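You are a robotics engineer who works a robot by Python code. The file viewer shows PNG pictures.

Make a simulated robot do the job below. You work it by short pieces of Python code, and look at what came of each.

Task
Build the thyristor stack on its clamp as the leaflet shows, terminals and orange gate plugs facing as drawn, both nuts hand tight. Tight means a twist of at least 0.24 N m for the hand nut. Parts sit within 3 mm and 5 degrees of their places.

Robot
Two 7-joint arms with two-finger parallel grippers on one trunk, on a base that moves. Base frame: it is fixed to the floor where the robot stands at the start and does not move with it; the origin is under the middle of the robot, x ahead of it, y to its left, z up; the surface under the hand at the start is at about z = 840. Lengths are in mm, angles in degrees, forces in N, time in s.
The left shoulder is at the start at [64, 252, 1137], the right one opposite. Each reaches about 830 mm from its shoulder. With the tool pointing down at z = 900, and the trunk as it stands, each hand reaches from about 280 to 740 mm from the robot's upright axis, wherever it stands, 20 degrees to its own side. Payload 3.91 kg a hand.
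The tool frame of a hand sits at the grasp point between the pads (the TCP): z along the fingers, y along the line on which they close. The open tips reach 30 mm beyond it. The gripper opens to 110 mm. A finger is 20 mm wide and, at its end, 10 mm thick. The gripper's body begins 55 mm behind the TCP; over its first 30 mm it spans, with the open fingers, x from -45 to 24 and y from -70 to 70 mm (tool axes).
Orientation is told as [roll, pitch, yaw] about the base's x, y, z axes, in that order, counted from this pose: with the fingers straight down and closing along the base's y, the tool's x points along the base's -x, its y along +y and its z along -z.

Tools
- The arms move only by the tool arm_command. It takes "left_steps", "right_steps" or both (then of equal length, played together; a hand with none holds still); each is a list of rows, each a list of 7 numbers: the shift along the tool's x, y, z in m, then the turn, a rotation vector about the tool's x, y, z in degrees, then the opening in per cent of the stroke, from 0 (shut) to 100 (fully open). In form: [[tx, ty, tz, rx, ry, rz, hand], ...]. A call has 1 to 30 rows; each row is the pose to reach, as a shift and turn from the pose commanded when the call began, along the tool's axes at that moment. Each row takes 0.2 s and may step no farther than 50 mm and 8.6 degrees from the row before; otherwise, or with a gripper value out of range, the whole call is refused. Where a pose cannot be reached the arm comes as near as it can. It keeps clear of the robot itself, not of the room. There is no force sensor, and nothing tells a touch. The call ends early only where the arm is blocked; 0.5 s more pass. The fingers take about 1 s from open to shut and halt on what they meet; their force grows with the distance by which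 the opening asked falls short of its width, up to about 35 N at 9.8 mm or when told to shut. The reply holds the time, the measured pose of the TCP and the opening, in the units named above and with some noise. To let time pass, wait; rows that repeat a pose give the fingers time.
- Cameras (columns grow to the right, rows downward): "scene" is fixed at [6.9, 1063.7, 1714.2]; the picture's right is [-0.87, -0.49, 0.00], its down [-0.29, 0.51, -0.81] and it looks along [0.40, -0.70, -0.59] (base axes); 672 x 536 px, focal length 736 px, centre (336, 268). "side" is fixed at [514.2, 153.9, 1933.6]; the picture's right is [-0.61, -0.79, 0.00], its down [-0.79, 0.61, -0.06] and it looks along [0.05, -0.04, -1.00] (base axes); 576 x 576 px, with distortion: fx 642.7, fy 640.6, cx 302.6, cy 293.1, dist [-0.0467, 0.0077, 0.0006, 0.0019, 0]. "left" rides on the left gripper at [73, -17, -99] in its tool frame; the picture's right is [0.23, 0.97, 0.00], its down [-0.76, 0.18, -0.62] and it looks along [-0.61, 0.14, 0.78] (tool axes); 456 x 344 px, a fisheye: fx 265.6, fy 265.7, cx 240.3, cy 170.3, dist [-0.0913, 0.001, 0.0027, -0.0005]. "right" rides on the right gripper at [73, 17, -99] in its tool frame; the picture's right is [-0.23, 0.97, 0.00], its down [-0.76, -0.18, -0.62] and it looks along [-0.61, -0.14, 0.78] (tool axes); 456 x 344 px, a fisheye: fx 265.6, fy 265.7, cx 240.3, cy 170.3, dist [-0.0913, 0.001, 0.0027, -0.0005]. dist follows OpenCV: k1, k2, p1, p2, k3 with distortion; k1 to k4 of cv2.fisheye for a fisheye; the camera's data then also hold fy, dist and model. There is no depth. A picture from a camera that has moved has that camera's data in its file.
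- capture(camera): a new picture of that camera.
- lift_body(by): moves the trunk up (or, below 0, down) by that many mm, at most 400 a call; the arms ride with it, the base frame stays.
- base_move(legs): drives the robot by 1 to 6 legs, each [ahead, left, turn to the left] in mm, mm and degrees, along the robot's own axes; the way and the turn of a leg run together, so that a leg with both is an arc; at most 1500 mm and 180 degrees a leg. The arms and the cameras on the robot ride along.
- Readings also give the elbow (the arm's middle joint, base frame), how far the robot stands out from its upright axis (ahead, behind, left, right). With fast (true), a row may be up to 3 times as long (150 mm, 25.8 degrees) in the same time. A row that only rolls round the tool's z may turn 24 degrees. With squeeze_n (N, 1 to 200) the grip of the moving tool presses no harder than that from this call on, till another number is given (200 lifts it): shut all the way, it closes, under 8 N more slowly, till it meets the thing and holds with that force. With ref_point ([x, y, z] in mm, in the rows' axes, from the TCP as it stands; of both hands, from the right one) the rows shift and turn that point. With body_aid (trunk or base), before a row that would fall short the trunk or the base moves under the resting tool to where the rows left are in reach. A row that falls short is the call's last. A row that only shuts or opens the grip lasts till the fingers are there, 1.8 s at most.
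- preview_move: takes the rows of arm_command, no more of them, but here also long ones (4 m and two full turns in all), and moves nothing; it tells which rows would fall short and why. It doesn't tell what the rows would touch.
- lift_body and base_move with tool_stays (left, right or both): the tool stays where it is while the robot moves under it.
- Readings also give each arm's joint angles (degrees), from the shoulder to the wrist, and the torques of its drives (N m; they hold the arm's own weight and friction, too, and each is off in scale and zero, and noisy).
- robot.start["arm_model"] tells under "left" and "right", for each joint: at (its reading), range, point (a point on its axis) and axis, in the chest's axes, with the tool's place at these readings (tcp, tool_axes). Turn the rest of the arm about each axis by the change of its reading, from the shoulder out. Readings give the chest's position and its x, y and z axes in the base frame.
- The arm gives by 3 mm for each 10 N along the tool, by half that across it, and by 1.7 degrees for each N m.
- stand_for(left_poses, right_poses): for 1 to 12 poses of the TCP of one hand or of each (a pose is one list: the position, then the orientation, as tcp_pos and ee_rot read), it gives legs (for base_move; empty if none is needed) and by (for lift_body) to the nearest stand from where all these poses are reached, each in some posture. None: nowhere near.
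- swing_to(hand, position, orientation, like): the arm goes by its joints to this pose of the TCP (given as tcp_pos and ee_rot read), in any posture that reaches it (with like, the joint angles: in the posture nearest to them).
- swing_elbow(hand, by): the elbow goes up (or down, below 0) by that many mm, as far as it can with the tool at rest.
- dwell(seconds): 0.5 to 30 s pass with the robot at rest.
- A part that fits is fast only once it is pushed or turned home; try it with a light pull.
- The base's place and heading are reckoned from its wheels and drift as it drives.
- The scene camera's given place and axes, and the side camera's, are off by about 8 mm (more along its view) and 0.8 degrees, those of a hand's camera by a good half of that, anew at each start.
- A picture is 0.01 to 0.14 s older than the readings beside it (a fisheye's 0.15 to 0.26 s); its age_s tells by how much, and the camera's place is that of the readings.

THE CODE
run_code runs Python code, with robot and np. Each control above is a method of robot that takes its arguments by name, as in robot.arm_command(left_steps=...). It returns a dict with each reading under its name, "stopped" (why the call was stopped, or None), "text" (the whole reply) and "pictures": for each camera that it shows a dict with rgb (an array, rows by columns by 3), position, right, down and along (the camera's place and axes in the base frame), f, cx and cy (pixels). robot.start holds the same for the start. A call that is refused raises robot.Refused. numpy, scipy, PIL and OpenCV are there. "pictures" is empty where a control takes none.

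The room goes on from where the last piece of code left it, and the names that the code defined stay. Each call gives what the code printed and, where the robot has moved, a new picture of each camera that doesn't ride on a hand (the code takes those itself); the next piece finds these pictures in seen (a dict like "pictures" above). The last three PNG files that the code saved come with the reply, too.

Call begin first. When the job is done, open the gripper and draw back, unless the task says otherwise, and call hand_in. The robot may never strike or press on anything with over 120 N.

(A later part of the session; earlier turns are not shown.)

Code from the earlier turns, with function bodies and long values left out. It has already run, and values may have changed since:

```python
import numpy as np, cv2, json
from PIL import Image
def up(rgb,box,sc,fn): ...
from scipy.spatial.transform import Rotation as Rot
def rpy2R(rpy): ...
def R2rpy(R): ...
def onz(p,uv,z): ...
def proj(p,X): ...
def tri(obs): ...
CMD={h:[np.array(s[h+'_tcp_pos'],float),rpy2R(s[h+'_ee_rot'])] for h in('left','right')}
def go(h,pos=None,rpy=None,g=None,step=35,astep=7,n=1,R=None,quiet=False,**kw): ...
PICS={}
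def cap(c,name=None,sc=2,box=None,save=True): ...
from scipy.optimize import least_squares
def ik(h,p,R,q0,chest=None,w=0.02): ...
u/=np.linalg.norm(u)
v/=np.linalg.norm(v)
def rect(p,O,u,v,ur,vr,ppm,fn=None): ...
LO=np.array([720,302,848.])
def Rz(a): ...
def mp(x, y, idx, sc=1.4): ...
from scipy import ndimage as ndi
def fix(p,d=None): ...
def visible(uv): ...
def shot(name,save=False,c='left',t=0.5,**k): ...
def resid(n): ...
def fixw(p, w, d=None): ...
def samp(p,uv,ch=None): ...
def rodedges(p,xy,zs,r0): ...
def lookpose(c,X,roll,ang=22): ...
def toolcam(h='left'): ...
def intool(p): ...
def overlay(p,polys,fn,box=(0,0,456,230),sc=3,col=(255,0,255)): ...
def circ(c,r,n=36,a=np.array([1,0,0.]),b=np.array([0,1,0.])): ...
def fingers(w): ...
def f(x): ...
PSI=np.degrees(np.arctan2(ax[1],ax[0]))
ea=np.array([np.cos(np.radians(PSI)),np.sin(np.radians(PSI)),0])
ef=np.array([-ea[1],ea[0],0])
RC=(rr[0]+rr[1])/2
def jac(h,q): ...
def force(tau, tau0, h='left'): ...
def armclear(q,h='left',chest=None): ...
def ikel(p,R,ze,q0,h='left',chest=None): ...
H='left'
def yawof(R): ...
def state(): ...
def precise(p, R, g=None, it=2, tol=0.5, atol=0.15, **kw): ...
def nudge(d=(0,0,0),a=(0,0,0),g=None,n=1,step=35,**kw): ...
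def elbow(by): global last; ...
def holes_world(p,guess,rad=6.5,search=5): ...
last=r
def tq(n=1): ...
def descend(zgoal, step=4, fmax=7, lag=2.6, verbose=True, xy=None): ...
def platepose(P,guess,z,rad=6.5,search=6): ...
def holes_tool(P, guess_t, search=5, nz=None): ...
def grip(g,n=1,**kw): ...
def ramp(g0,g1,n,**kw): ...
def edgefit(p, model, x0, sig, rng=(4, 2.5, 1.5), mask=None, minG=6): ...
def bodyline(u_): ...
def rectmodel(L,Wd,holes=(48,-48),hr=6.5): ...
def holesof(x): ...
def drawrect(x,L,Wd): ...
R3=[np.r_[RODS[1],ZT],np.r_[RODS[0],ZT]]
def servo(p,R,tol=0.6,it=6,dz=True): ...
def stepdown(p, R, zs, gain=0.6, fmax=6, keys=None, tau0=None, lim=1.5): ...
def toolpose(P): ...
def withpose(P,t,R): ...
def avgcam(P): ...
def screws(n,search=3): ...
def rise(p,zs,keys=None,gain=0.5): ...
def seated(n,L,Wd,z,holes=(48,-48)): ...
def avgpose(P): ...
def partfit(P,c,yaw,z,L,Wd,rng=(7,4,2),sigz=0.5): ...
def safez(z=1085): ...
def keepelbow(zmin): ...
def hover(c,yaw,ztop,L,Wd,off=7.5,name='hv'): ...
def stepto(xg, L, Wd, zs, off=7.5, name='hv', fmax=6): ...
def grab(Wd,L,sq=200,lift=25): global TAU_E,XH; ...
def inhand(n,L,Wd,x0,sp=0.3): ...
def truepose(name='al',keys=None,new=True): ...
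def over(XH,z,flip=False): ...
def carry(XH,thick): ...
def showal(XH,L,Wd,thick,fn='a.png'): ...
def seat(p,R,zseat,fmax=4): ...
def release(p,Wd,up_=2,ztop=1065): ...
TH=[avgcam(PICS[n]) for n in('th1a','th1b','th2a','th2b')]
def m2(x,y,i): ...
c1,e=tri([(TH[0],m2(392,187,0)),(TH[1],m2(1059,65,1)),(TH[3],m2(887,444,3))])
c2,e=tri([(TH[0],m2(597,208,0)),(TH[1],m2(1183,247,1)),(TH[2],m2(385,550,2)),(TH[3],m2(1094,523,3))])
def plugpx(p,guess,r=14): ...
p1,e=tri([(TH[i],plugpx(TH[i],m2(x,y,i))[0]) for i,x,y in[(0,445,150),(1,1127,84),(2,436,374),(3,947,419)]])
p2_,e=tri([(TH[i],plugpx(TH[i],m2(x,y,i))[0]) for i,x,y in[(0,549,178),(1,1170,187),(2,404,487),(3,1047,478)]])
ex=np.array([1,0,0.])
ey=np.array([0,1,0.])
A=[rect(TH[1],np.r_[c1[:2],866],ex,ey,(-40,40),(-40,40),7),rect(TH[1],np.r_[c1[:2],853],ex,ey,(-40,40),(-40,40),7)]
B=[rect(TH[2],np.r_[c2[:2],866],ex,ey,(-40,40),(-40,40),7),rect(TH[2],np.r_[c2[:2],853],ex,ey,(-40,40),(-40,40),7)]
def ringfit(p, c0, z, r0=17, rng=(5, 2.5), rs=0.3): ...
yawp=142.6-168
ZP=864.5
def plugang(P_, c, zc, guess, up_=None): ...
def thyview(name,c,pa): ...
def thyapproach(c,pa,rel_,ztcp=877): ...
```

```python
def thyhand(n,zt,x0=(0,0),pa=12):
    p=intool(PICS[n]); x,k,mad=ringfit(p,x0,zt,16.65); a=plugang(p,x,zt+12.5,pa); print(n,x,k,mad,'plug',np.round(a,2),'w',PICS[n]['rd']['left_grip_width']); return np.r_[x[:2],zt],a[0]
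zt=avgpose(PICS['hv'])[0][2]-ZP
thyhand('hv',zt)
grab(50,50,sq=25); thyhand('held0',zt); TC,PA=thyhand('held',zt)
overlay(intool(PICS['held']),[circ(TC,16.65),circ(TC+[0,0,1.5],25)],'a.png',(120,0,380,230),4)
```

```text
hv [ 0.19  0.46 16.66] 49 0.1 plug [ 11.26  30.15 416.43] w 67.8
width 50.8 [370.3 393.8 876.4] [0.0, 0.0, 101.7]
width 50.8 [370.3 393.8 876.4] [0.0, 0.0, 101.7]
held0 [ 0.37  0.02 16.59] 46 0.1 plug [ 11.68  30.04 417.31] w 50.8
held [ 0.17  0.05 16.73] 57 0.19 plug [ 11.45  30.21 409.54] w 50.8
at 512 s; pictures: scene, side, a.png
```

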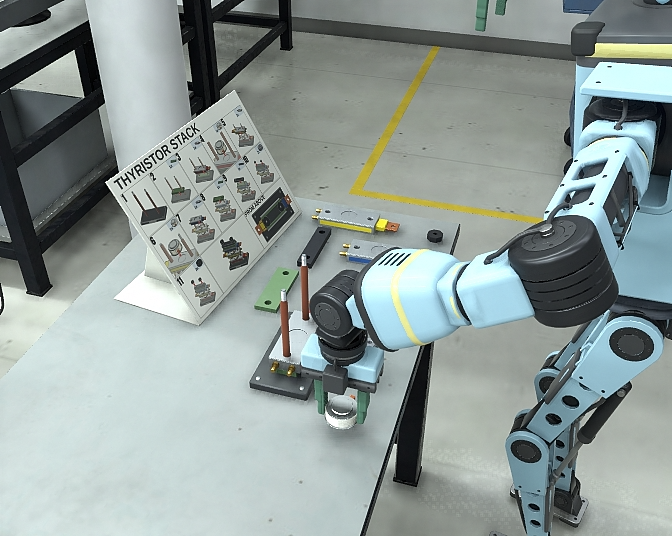

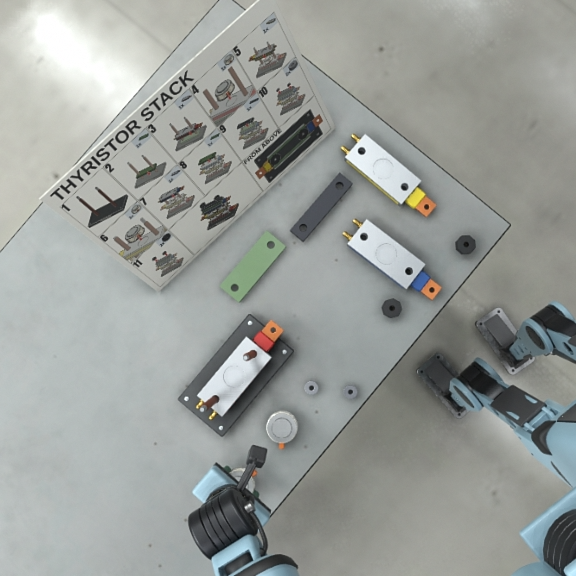

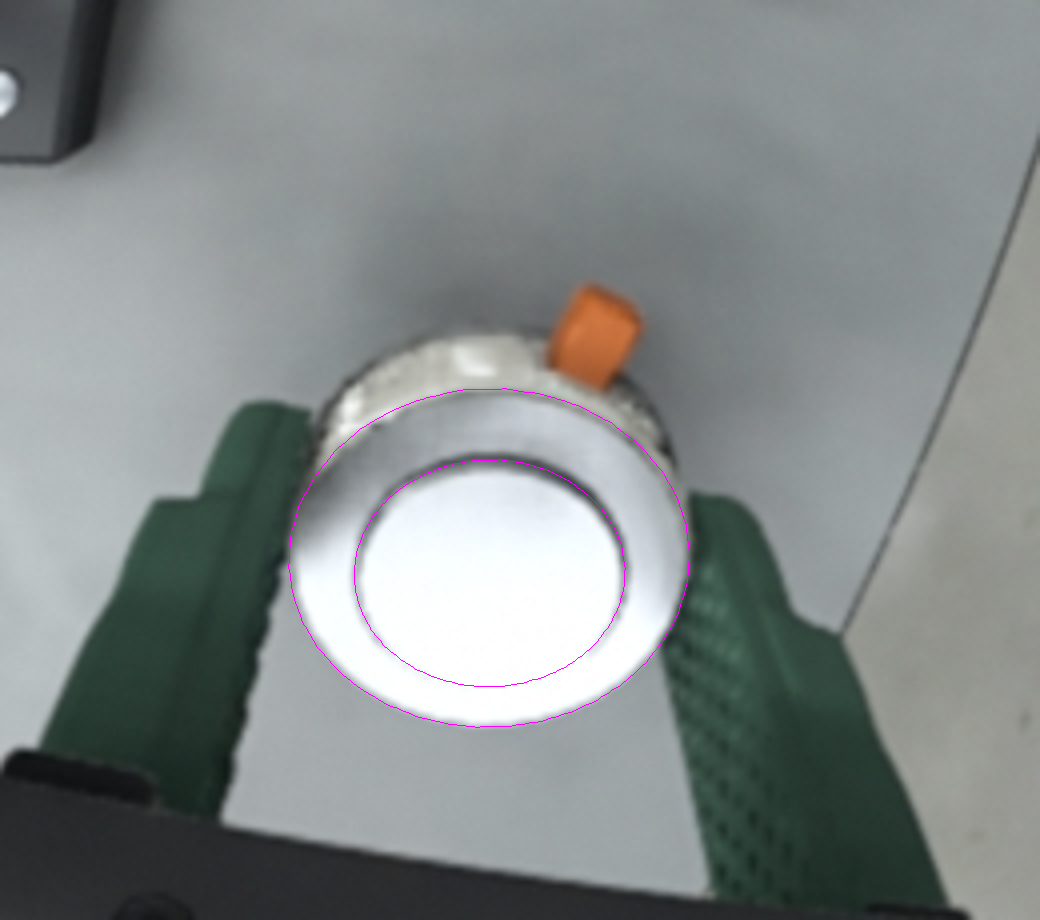

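```python
def recess(n,z):
    t,Rm,k=truepose(n,new=False); return ringfit(withpose(PICS[n],t,Rm),RC,z,17.8,rng=(3,2),rs=1)
print(recess('chk',885.5),recess('chk2',885.5),RC)
PLUG=PSI+90+39.8
RECESS=RC+[-0.13,-0.55]
def thyover(TC,PA,rc):
    R=rpy2R([0,0,PLUG-180+PA]); p=np.r_[rc,0]-R@TC; return p,R
p,R=thyover(TC,PA,RECESS); print(p,R2rpy(R),[(r-p)@R for r in R3])
safez(1085); go(H,[p[0],p[1],1085],R=R,step=25,astep=5); nudge((0,0,-15))
hit=stepdown(p,R,[1055,1040,1025,1010,995,985],gain=0.5); state()
t,Rm,_=truepose(new=False); up(PICS['al']['rgb'],(60,0,420,260),2.8,'a.png'); up(cap('scene')['rgb'],(220,200,380,410),5,'b.png')
```

```text
(array([517.17, 290.8 ,  17.67]), 36, 0.19) (array([517.85, 290.7 ,  17.57]), 38, 0.09) [517.76 290.99]
[517.74 290.57  12.2 ] [ 0.    0.   64.02] [array([   36.91,   -29.77, -1011.8 ]), array([  -37.69,    30.12, -1011.8 ])]
left t 516.4 pos [ 517.5  288.5 1082.9] rot [-0.1, -0.1, 64.2] w 50.8 err [-0.24 -2.07 -2.1 ] aerr [ 0.05 -0.13  0.18] q [104.3, 77.8, -90.6, 99.6, -88.7, 93.0, -94.2]
  z 1055.2 off [ 0.87 -2.02] 2 lag -0.8 rot [0.1, -0.1, 64.1] F [-0.3  0.2  0.3] [-0.06 -0.01 -0.01]
  z 1040.0 off [-0.69 -2.01] 2 lag -0.7 rot [0.1, -0.1, 64.1] F [ 2.4 -0.4 -0.2] [0.05 0.48 0.  ]
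  z 1024.7 off [ 0.16 -0.05] 2 lag -1.1 rot [0.1, -0.1, 64.1] F [ 3.3 -0.9 -0.2] [ 0.12  0.62 -0.02]
  z 1009.8 off [ 1.8  -0.58] 2 lag -1.3 rot [0.1, -0.1, 64.1] F [ 4.9 -0.9 -0.4] [0.15 0.92 0.  ]
  z 994.4 off [1.72 1.17] 2 lag -1.9 rot [0.1, -0.1, 64.1] F [ 4.5 -1.1 -0.4] [0.21 0.86 0.01]
  z 986.4 off [-1.43  0.1 ] 1 lag -0.5 rot [0.1, -0.1, 64.1] F [ 5.4 -0.9 -0.7] [0.16 1.03 0.  ]
clr 111 elbow [224.5, 371.0, 1232.6] chest z 1252.4
at 529 s; pictures: scene, side, a.png, b.png
```

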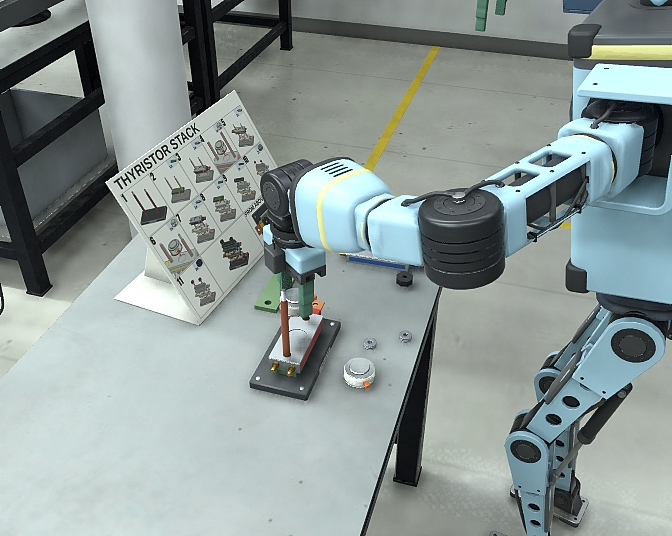

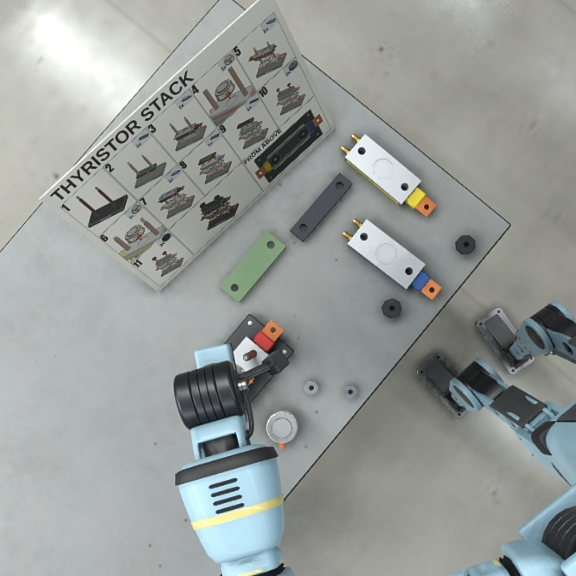

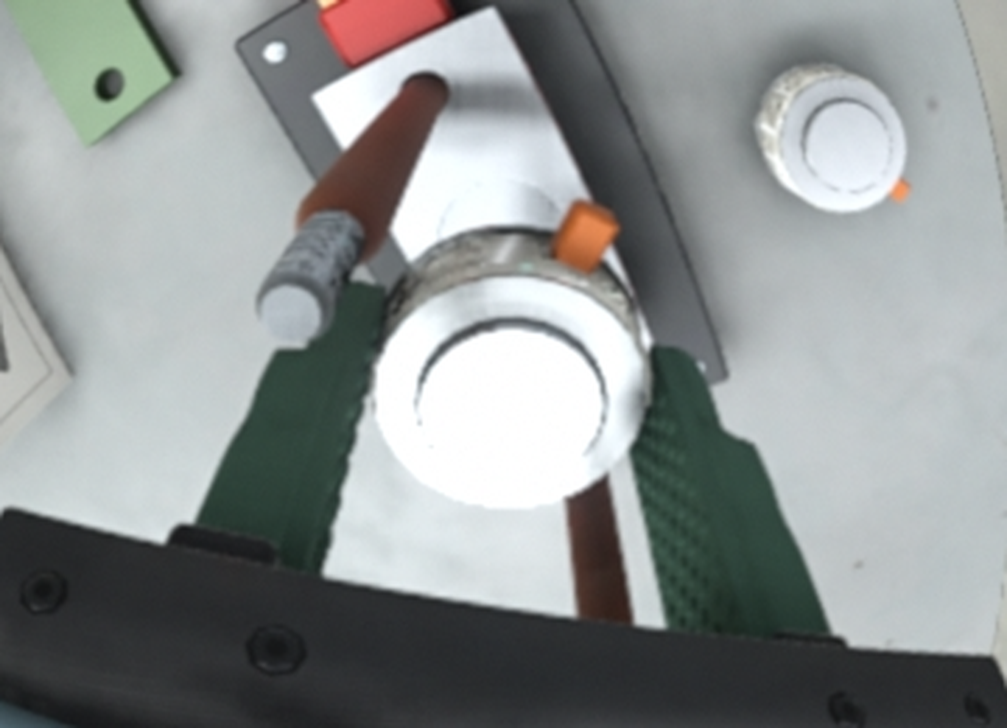

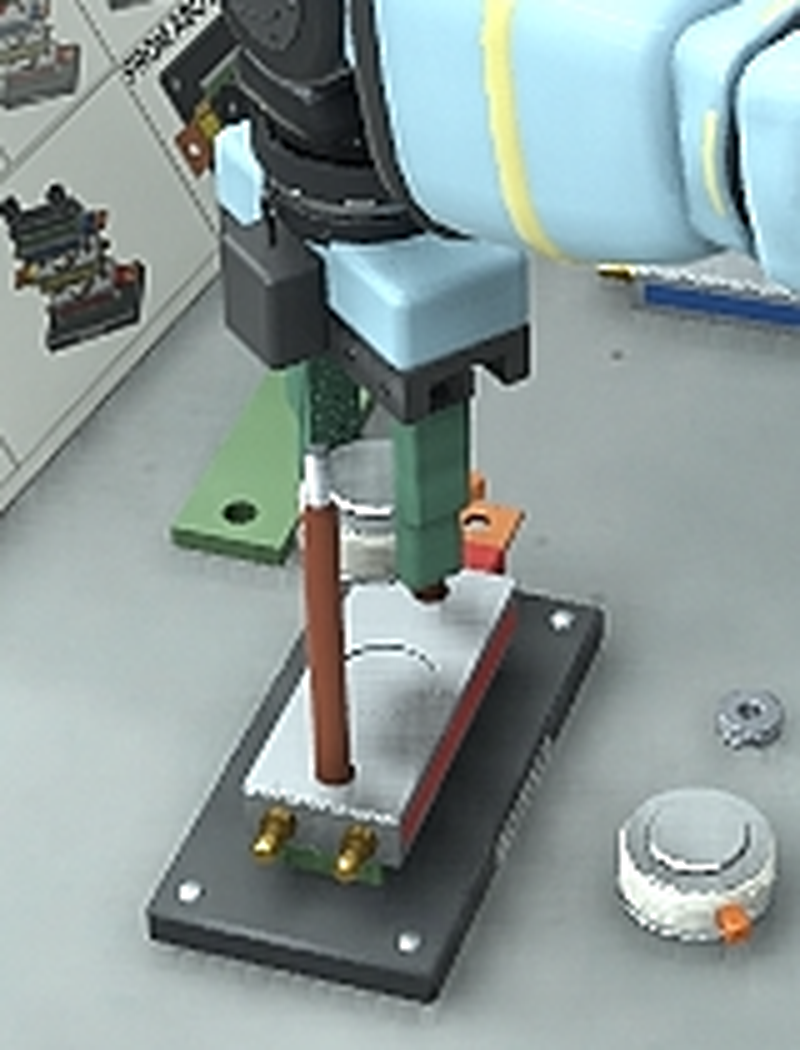

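```python
def sinkfit(n,z,xlim=(-70,-15)):
    m0=rectmodel(126,54,holes=()); X,_=m0(np.zeros(6)); sel=(X[:,0]>=xlim[0])&(X[:,0]<=xlim[1])
    m=lambda x:tuple(a[sel] for a in m0(x))
    x,info=edgefit(avgcam(PICS[n]),m,[RC[0],RC[1],z,PSI,0,0],[3,3,0.05,0.05,0.01,0.01],rng=(4,2)); return x,info
def thyoff(n,z):
    x,info=sinkfit(n,z); t,Rm=avgpose(PICS[n]); c=t+Rm@TC; return c[:2]-x[:2],info,x
hit=stepdown(p,R,[977,971,966,962,957,949,941,935,931,928,926],gain=0.4,keys=['sBR'],fmax=5); state()
print(thyoff('al',886)); x=thyoff('al',886)[2]
overlay(avgcam(PICS['al']),drawrect(x,126,54),'a.png',(60,0,420,260),2.8); print(thyhand('al',TC[2]))
```

```text
z 976.1 off [-0.18 -0.59] 1 lag -1.8 rot [0.1, -0.1, 64.1] F [ 1.7 -0.1 -0.6] [ 0.04  0.3  -0.05]
  z 971.5 off [-1.2  -0.65] 1 lag -1.3 rot [0.1, -0.1, 64.1] F [ 0.8  0.1 -0.1] [-0.03  0.09 -0.04]
  z 966.2 off [-0.71  0.07] 1 lag -1.1 rot [0.1, -0.1, 64.1] F [ 0.9 -0.1 -0.1] [ 0.02  0.16 -0.04]
  z 961.0 off [0.3  0.44] 1 lag -2.1 rot [0.1, -0.1, 64.1] F [ 1.6  0.1 -0. ] [-0.03  0.27 -0.03]
  z 958.5 off [-0.6   0.31] 1 lag -0.6 rot [0.1, -0.1, 64.1] F [ 2.4 -0.5 -0.4] [ 0.1   0.42 -0.02]
  z 949.2 off [0.92 0.31] 1 lag -1.0 rot [0.1, -0.1, 64.1] F [ 3.2 -0.5 -1. ] [ 0.12  0.57 -0.01]
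  z 940.2 off [0.18 0.43] 1 lag -1.7 rot [-0.1, 0.3, 64.1] F [ 3.1 -0.3 -1. ] [ 0.05  0.54 -0.05]
  z 935.9 off [0.2  0.67] 1 lag -0.8 rot [-0.1, 0.3, 64.1] F [ 2.  -0.2  0.1] [ 0.05  0.33 -0.01]
  z 930.9 off [-1.14  0.15] 1 lag -1.0 rot [-0.1, 0.3, 64.1] F [ 3.  -0.6 -0.6] [ 0.12  0.52 -0.02]
  z 927.8 off [-0.23 -0.38] 1 lag -1.1 rot [-0.1, 0.3, 64.1] F [ 2.8 -0.4 -0.9] [ 0.09  0.49 -0.04]
  z 925.2 off [ 1.29 -0.15] 1 lag -1.9 rot [-0.1, 0.3, 64.1] F [ 3.1 -0.5 -0.3] [ 0.09  0.54 -0.02]
clr 57 elbow [238.9, 367.4, 1222.2] chest z 1255.7
(array([ 1.15, -0.33]), {'n': 27, 'of': 34, 'mad': 0.02}, array([517.33, 291.17, 886.  , 103.04,   0.  ,   0.  ]))
al [ 0.44  0.27 16.49] 43 0.1 plug [ 11.51  30.   413.55] w 50.8
(array([ 0.44,  0.27, 12.2 ]), np.float64(11.511443092813174))
at 548 s; pictures: scene, side, a.png
```

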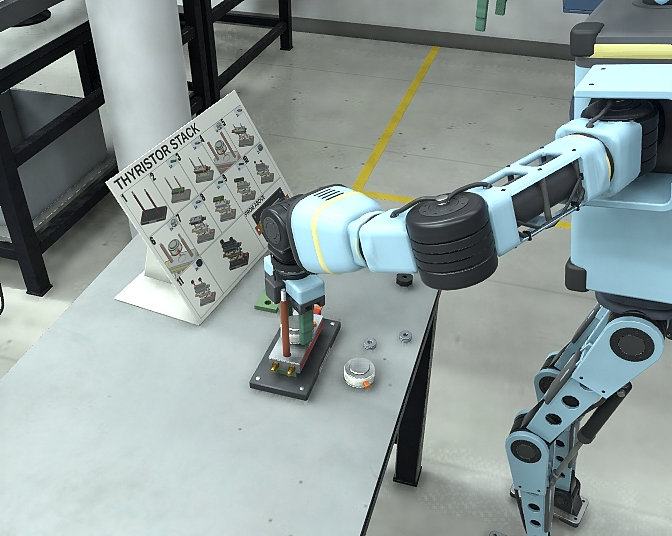

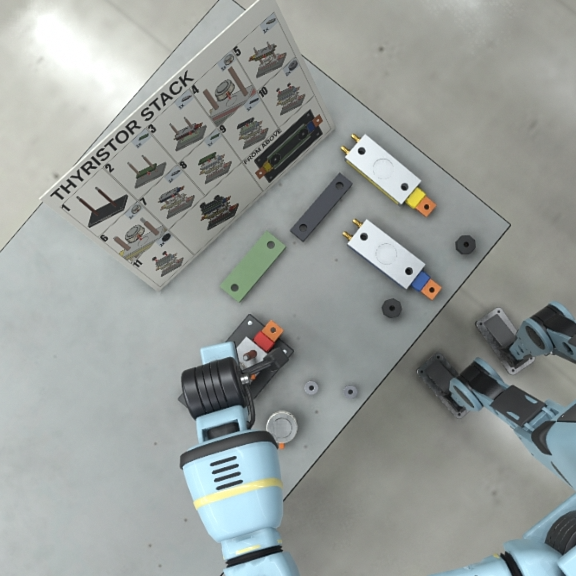

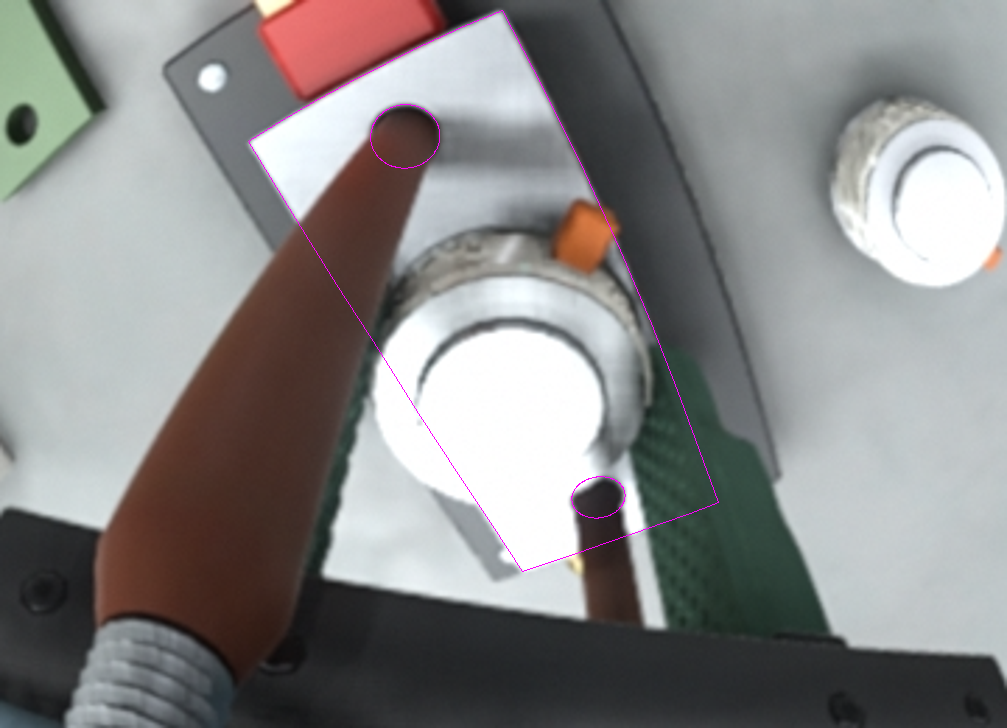

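```python
def sinkrel(n,z,zb,xlim=(-70,-15)):
    # offset of the held thyristor from the sink's centre, and height of its underside above the sink's top
    m0=rectmodel(126,54,holes=()); X,_=m0(np.zeros(6)); sel=(X[:,0]>=xlim[0])&(X[:,0]<=xlim[1])
    m=lambda x:tuple(a[sel] for a in m0(x))
    x,info=edgefit(avgcam(PICS[n]),m,[RC[0],RC[1],z,PSI+0.2,0,0],[3,3,3,0.3,0.01,0.01],rng=(4,2)); t,Rm=avgpose(PICS[n]); c=t+Rm@TC
    return c[:2]-x[:2],t[2]-zb-x[2],t[2]-zb-z,info
ZB=36.7
tau0=tq(3); print(sinkrel('al',886,ZB))
def tstep(d,z=886):
    nudge(d,n=2); F=force(tq(),tau0); shot('al'); o=sinkrel('al',z,ZB); print('off',o[0],'h vis',round(o[1],2),'h read',round(o[2],2),o[3],'cmd',CMD[H][0],'F',F[:3].round(1),F[3:].round(2),last['left_ee_rot']); return o,F
o=sinkrel('al',886,ZB)
for i in range(7):
    o,F=tstep(np.r_[np.clip(-0.4*o[0],-0.6,0.6),-1.1])
    if F[2]>3.5: break
```

```text
(array([ 1.21, -0.31]), np.float64(2.533171079313661), np.float64(2.467697463505715), {'n': 27, 'of': 34, 'mad': 0.02})
off [ 0.39 -0.72] h vis 1.82 h read 3.51 {'n': 27, 'of': 34, 'mad': 0.09} cmd [516.57 293.25 926.01] F [-0.6 -0.5 -0.1] [ 0.11 -0.12 -0.03] [-0.1, 0.3, 64.1]
off [ 0.66 -0.53] h vis 0.44 h read 2.23 {'n': 26, 'of': 34, 'mad': 0.08} cmd [516.41 293.54 924.91] F [-0.3  0.1  0.4] [ 0.   -0.03 -0.01] [-0.1, 0.3, 64.1]
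off [ 0.14 -0.17] h vis -0.31 h read 0.74 {'n': 27, 'of': 34, 'mad': 0.07} cmd [516.14 293.75 923.81] F [-0.4 -0.   0.5] [ 0.05 -0.06  0.  ] [-0.1, 0.3, 64.1]
off [ 0.06 -0.06] h vis -0.97 h read -0.33 {'n': 28, 'of': 34, 'mad': 0.09} cmd [516.09 293.82 922.71] F [0.7 0.5 1. ] [-0.01  0.17 -0.02] [-0.1, 0.3, 64.1]
off [ 0.07 -0.13] h vis -1.07 h read -0.37 {'n': 28, 'of': 34, 'mad': 0.08} cmd [516.06 293.85 921.61] F [0.2 0.  4.5] [ 0.14  0.15 -0.03] [0.0, 0.0, 64.1]
at 557 s; pictures: scene, side
```

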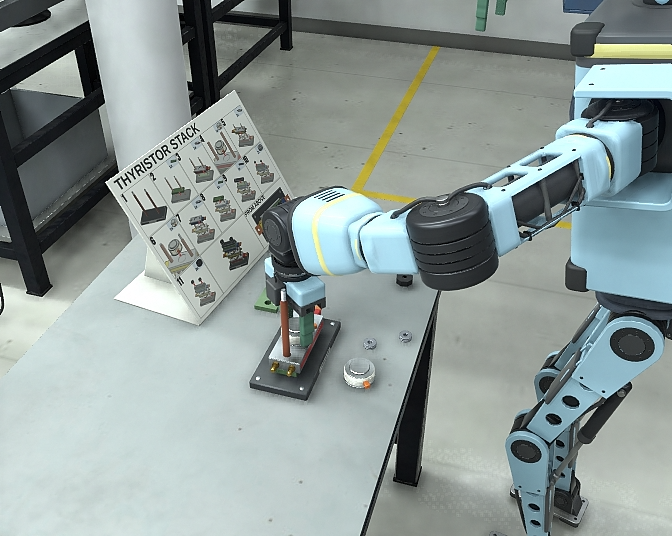

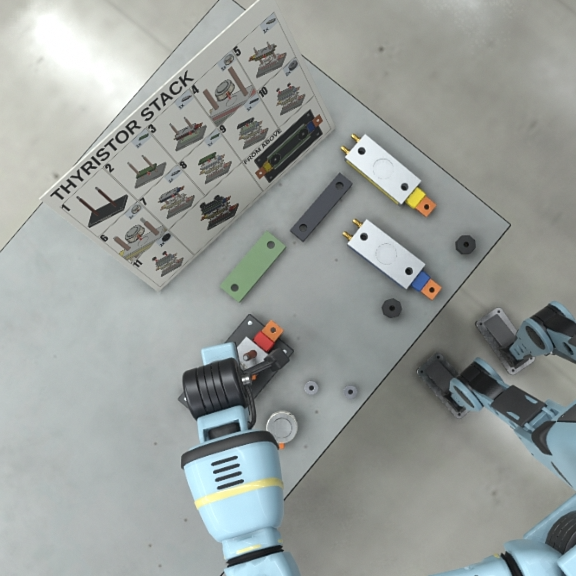

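```python
ramp(44,58,5); P=shot('rel'); print(thyhand('rel',TC[2]),sinkrel('rel',886,ZB))
rise(p,[928,940,965,1000,1065],keys=['sBR'])
def thycheck(n,zp):
    t,Rm,k=truepose(n,new=False); f_=withpose(PICS[n],t,Rm); x,m,mad=ringfit(f_,RC,zp,16.65); a=plugang(f_,x,zp-12.5,PLUG)
    print(n,k,'centre off',x[:2]-RC,x[2],m,mad,'plug from front',round(a[0]%360-PSI-90,1),a[1:]); return f_
go(H,[505,275,1070],[0,0,45],g=100,quiet=True); shot('k1'); f1=thycheck('k1',909.5)
go(H,[530,290,1070],[0,0,PSI-90],quiet=True); shot('k2'); f2=thycheck('k2',909.5)
A=[rect(f,np.r_[RC,900],-ea,-ef,(-75,75),(-50,50),5) for f in(f1,f2)]; Image.fromarray(np.vstack(A)).save('a.png')
```

```text
width 63.9 [516.5 291.  920.6] [0.0, -0.1, 64.1]
rel [-0.84  0.57 16.9 ] 46 0.11 plug [ 11.47  30.8  431.3 ] w 63.9
(array([-0.84,  0.57, 12.2 ]), np.float64(11.46807273198533)) (array([0.18, 0.03]), np.float64(-3.0374278520293956), np.float64(-2.1013709095834656), {'n': 27, 'of': 34, 'mad': 0.06})
  z 927.6 off [-1.09 -0.05] 1 F [-2.3  0.3  0.7]
  z 940.8 off [-0.09 -0.15] 1 F [-1.  -0.1 -0.1]
  z 964.6 off [ 0.19 -0.28] 1 F [-2.6  0.5 -0.2]
  z 999.6 off [0.81 0.18] 1 F [-4.5  1.5 -0.2]
  z 1065.7 off [-0.21  0.4 ] 1 F [-8.   1.6 -0.9]
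k1 4 centre off [-0.02 -0.2 ] 16.703684574120786 63 0.12 plug from front 39.7 (np.float64(30.782200282610575), np.float64(74.91912755326817))
k2 3 centre off [-0.31 -0.13] 16.681955926768794 72 0.1 plug from front 39.9 (np.float64(31.55001665159206), np.float64(78.59277581381188))
at 575 s; pictures: scene, side, a.png
```

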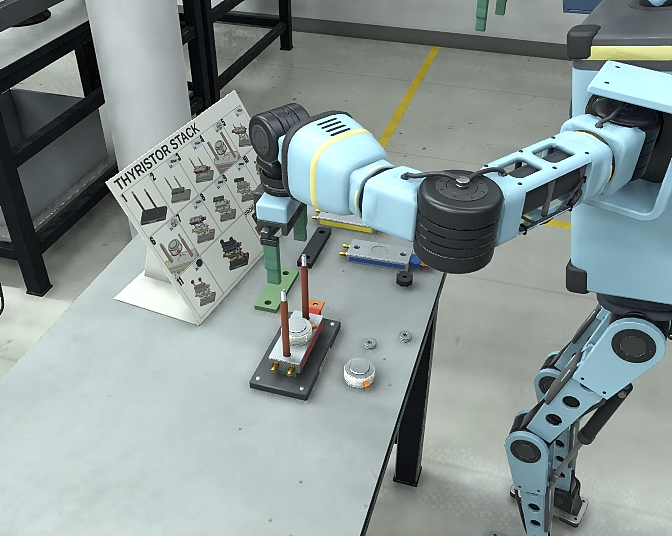

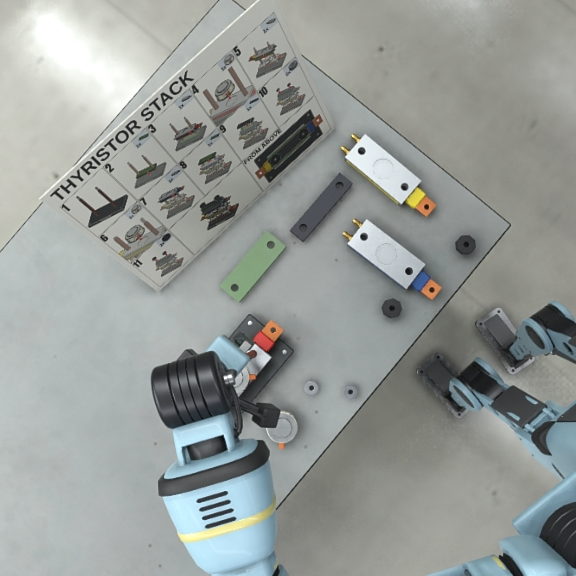

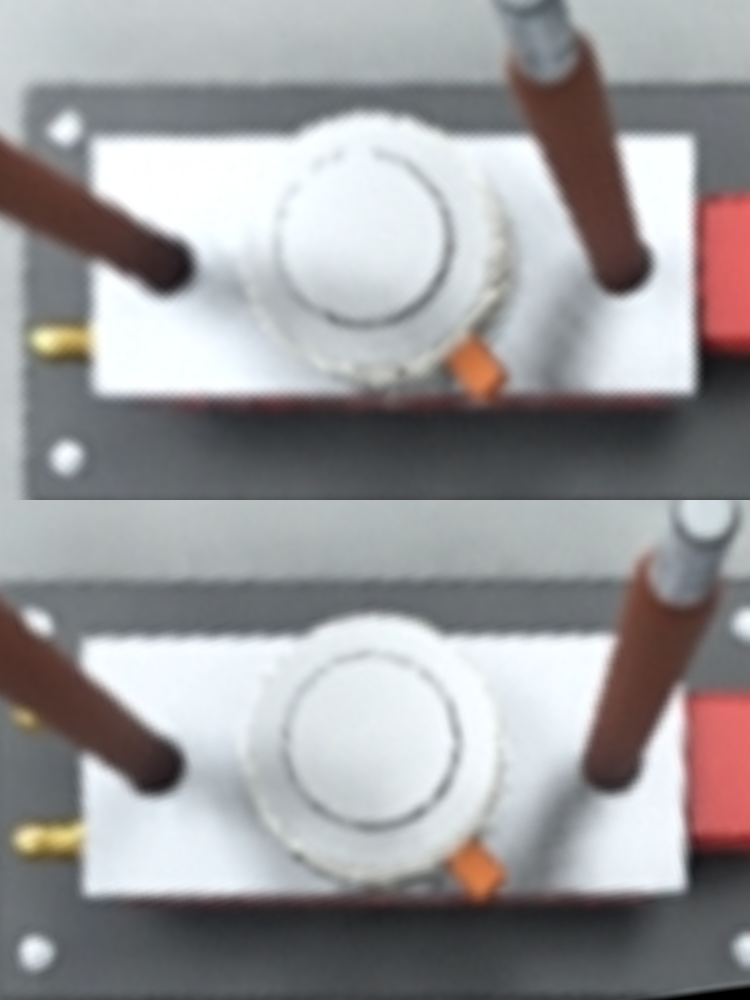

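```python
im=rect(fix(PICS['ptop']),LO,u,v,(249.4,410.6),(-17,107),7).astype(float)
Image.fromarray(im.astype('uint8')).save('full.png')
red=ndi.gaussian_filter(im[...,0]-im[...,1],2)
crop=np.clip((im[560:720,420:760]/255)**0.6*255*1.2,0,255); rc=np.clip(red[560:720,420:760]*12+60,0,255)
Image.fromarray(np.vstack([crop,np.repeat(rc[...,None],3,2)]).astype('uint8')).resize((1020,960),Image.BICUBIC).save('a.png')
```

```text
at 575 s; pictures: full.png, a.png
```

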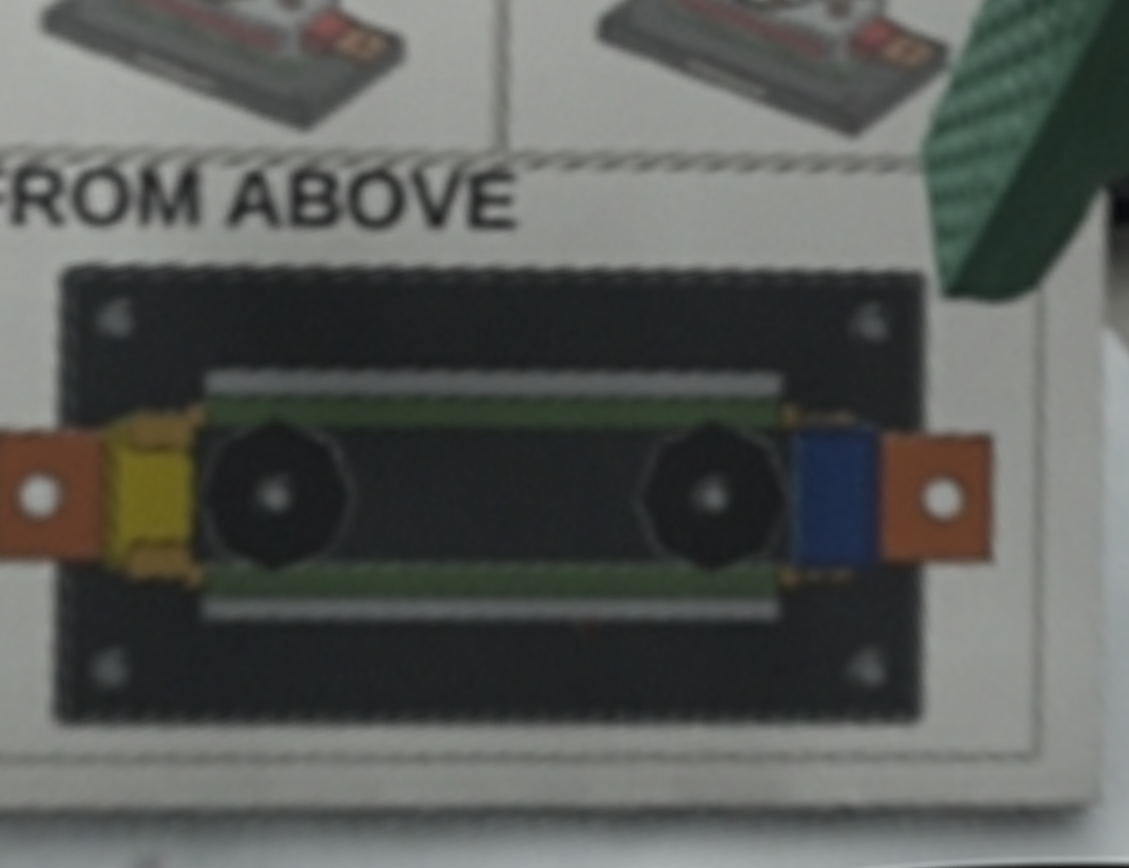

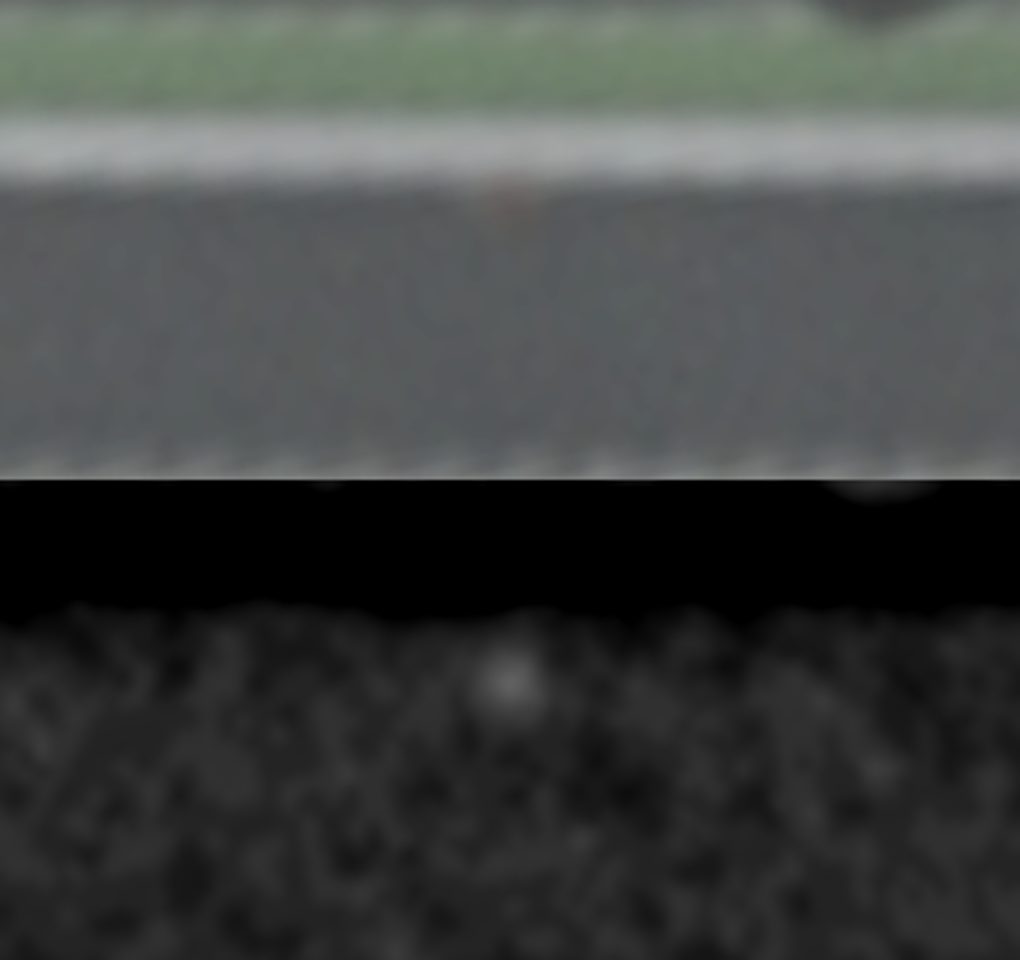

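```python
safez(1085); go(H,[620,-60,1085],[0,0,11.3],quiet=True)
xy_=hover(np.array([644.5,-122.5]),11.3,860,126,54); print(last['left_joint angles'])
```

```text
elbow None [-1.  -1.8 -1.8]
clr 195 elbow [451.1, 109.7, 1226.7] chest z 1251.4
far [ 645.48 -121.05  860.05   12.19   -0.     -0.  ] {'n': 140, 'of': 140, 'mad': 0.11}
near [ 644.53 -120.35  860.29   12.3    -0.     -0.  ] {'n': 140, 'of': 140, 'mad': 0.19} in tool [-6.24  3.64 47.28]
clr 176 elbow [449.0, 97.5, 1195.4] chest z 1251.4
[91.8, 12.2, -104.2, 66.2, -91.1, 72.3, -112.7]
at 583 s; pictures: scene, side, a.png
```

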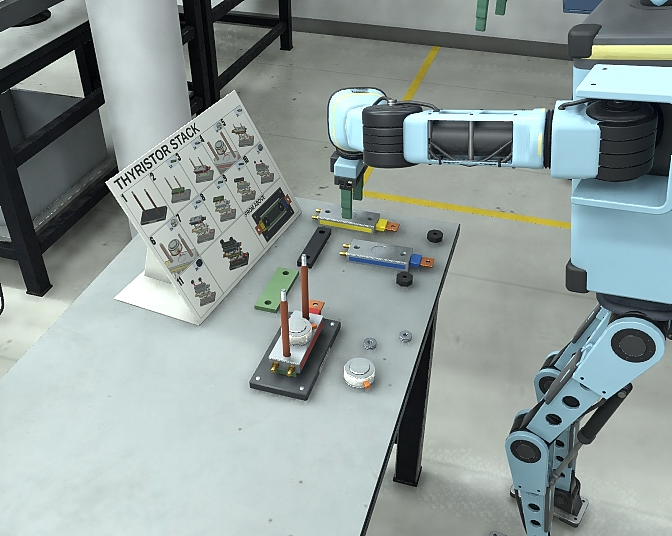

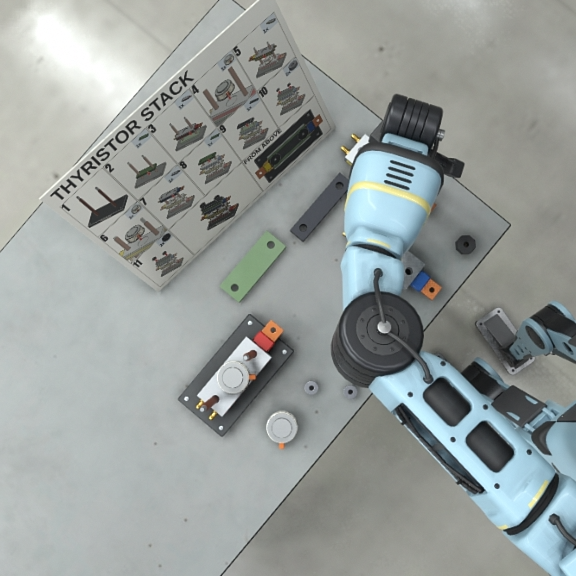

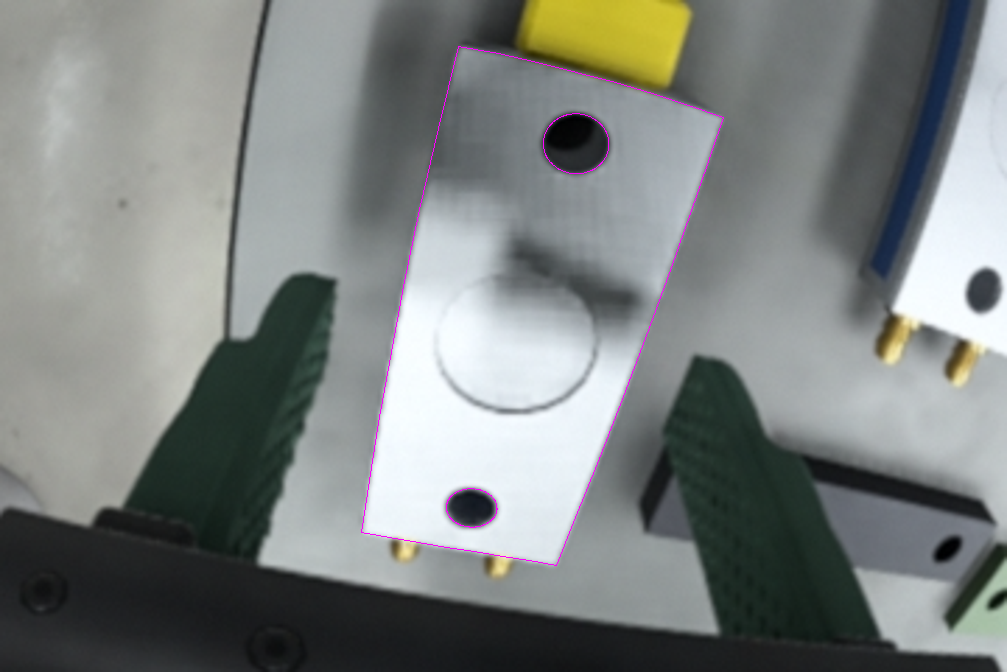

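```python
xy_[2]=860
x=stepto(xy_,126,54,[901,896,891,886,881,877])
if x is not None:
    zt=avgpose(PICS['hv'])[0][2]-860
    grab(54,126); inhand('held0',126,54,[-7.5,0,zt,0,0,0]); XH=inhand('held',126,54,[-7.5,0,zt,0,0,0])
    overlay(intool(PICS['held']),drawrect(XH,126,54),'a.png',(100,0,400,240),3.5)
```

```text
z 901.7 part in tool [-7.88  1.23 40.67] dyaw 0.09 {'n': 138, 'of': 140, 'mad': 0.2} F [-2.6  1.9  1.7]
  z 896.0 part in tool [-7.66  0.64 34.81] dyaw 0.1 {'n': 137, 'of': 140, 'mad': 0.2} F [-1.9  2.   1.3]
  z 892.1 part in tool [-8.04 -0.12 30.64] dyaw 0.1 {'n': 125, 'of': 140, 'mad': 0.23} F [-1.7  1.9  1.2]
  z 886.1 part in tool [-6.72  1.06 24.64] dyaw 0.08 {'n': 123, 'of': 140, 'mad': 0.25} F [-0.6  0.3  0.6]
  z 880.8 part in tool [-7.21 -0.3  20.46] dyaw 0.18 {'n': 108, 'of': 140, 'mad': 0.22} F [-1.4  1.1  1.6]
  z 877.6 part in tool [-8.17  0.11 16.87] dyaw 0.17 {'n': 99, 'of': 140, 'mad': 0.23} F [-0.7  1.1  1.3]
width 54.2 [ 637.4 -121.7  877.8] [-0.1, -0.1, 12.1]
width 53.6 [ 637.3 -121.8  877.8] [-0.1, -0.1, 12.1]
held0 [-7.37  0.37 16.47 -0.18 -0.03  0.  ] {'n': 101, 'of': 140, 'mad': 0.21} w 53.6
held [-7.42  0.44 16.71 -0.11 -0.26  0.  ] {'n': 99, 'of': 140, 'mad': 0.28} w 53.6
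at 600 s; pictures: scene, side, a.png
```

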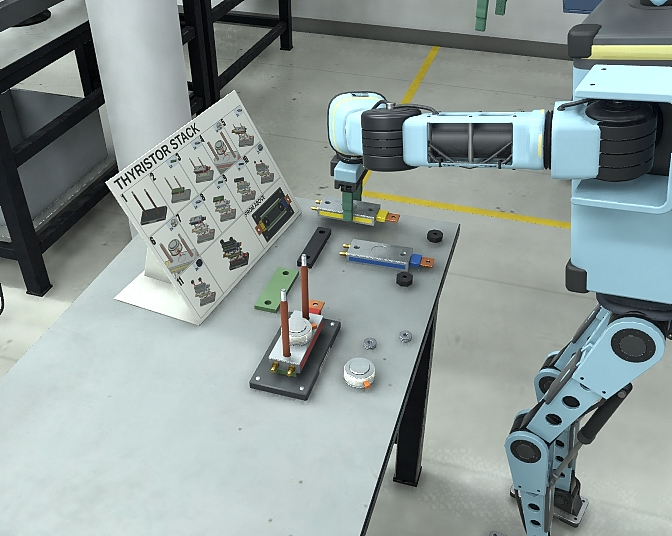

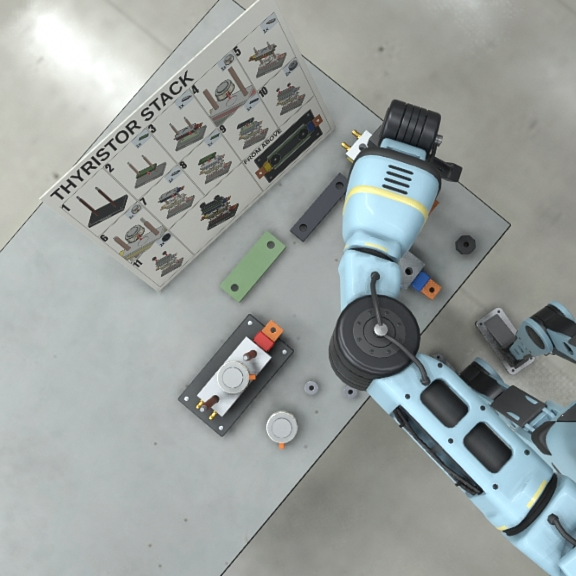

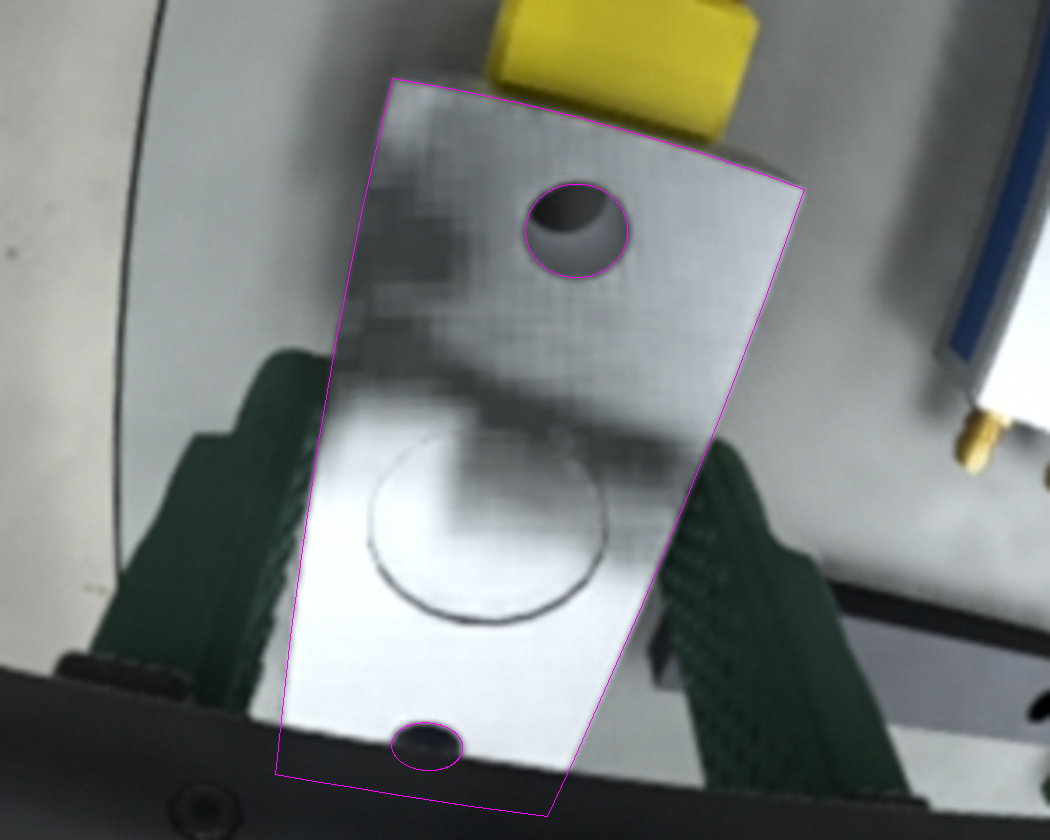

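```python
go(H,[610,-90,1000],step=20,quiet=True); go(H,[540,80,1092],[0,0,60],step=25,astep=6,quiet=True); go(H,None,[0,0,180],astep=6); go(H,None,[0,0,PSI+180],astep=6)
shot('held'); XH=inhand('held',126,54,XH)
p,R=over(XH,1082,flip=True); print(p)
go(H,[p[0],p[1],1092],R=R,step=25); nudge((0,0,-14))
stepdown(p,R,[1073,1069,1066,1063.5],gain=0.4); state()
showal(XH,126,54,20); up(cap('scene')['rgb'],(220,200,380,410),5,'b.png')
```

```text
left t 608.3 pos [ 540.9   78.  1090.6] rot [0.1, -0.3, -179.8] w 53.6 err [ 0.9 -2.  -1.4] aerr [-0.1  0.3  0.2] q [115.7, 53.7, -104.9, 108.7, -81.6, 85.2, 53.4]
left t 612.2 pos [ 541.2   78.2 1090.4] rot [-0.5, 0.0, -77.4] w 53.6 err [ 1.2 -1.8 -1.6] aerr [-0.11  0.49 -0.17] q [120.2, 53.2, -109.7, 108.9, -79.7, 83.0, 155.6]
held [-7.15  0.14 16.65  0.12 -0.45  0.  ] {'n': 92, 'of': 140, 'mad': 0.2} w 53.6
[ 516.03  297.93 1082.  ]
left t 615.0 pos [ 516.   296.  1089.9] rot [-0.2, 0.0, -77.2] w 53.6 err [-0.03 -1.93 -2.1 ] aerr [-0.04  0.19 -0.09] q [120.7, 77.5, -109.0, 98.6, -85.5, 90.6, 123.1]
  z 1073.8 off [ 0.52 -2.37] 0 lag -1.1 rot [-0.1, 0.0, -77.2] F [0.7 0.4 0. ] [-0.09  0.13  0.  ]
  z 1068.7 off [ 1.83 -0.17] 0 lag -1.4 rot [-0.1, 0.0, -77.2] F [ 0.7 -0.1  0.2] [-0.01  0.16 -0.01]
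  z 1066.0 off [ 0.79 -1.57] 0 lag -1.4 rot [-0.1, 0.0, -77.2] F [ 0.3 -0.1  0.1] [-0.    0.05 -0.01]
  z 1062.0 off [-0.14 -0.17] 0 lag -2.9 rot [-0.1, 0.0, -77.2] F [ 0.8 -0.1 -0. ] [ 0.03  0.13 -0.02]
clr 184 elbow [216.6, 371.5, 1273.9] chest z 1254.6
at 624 s; pictures: scene, side, a.png, b.png
```

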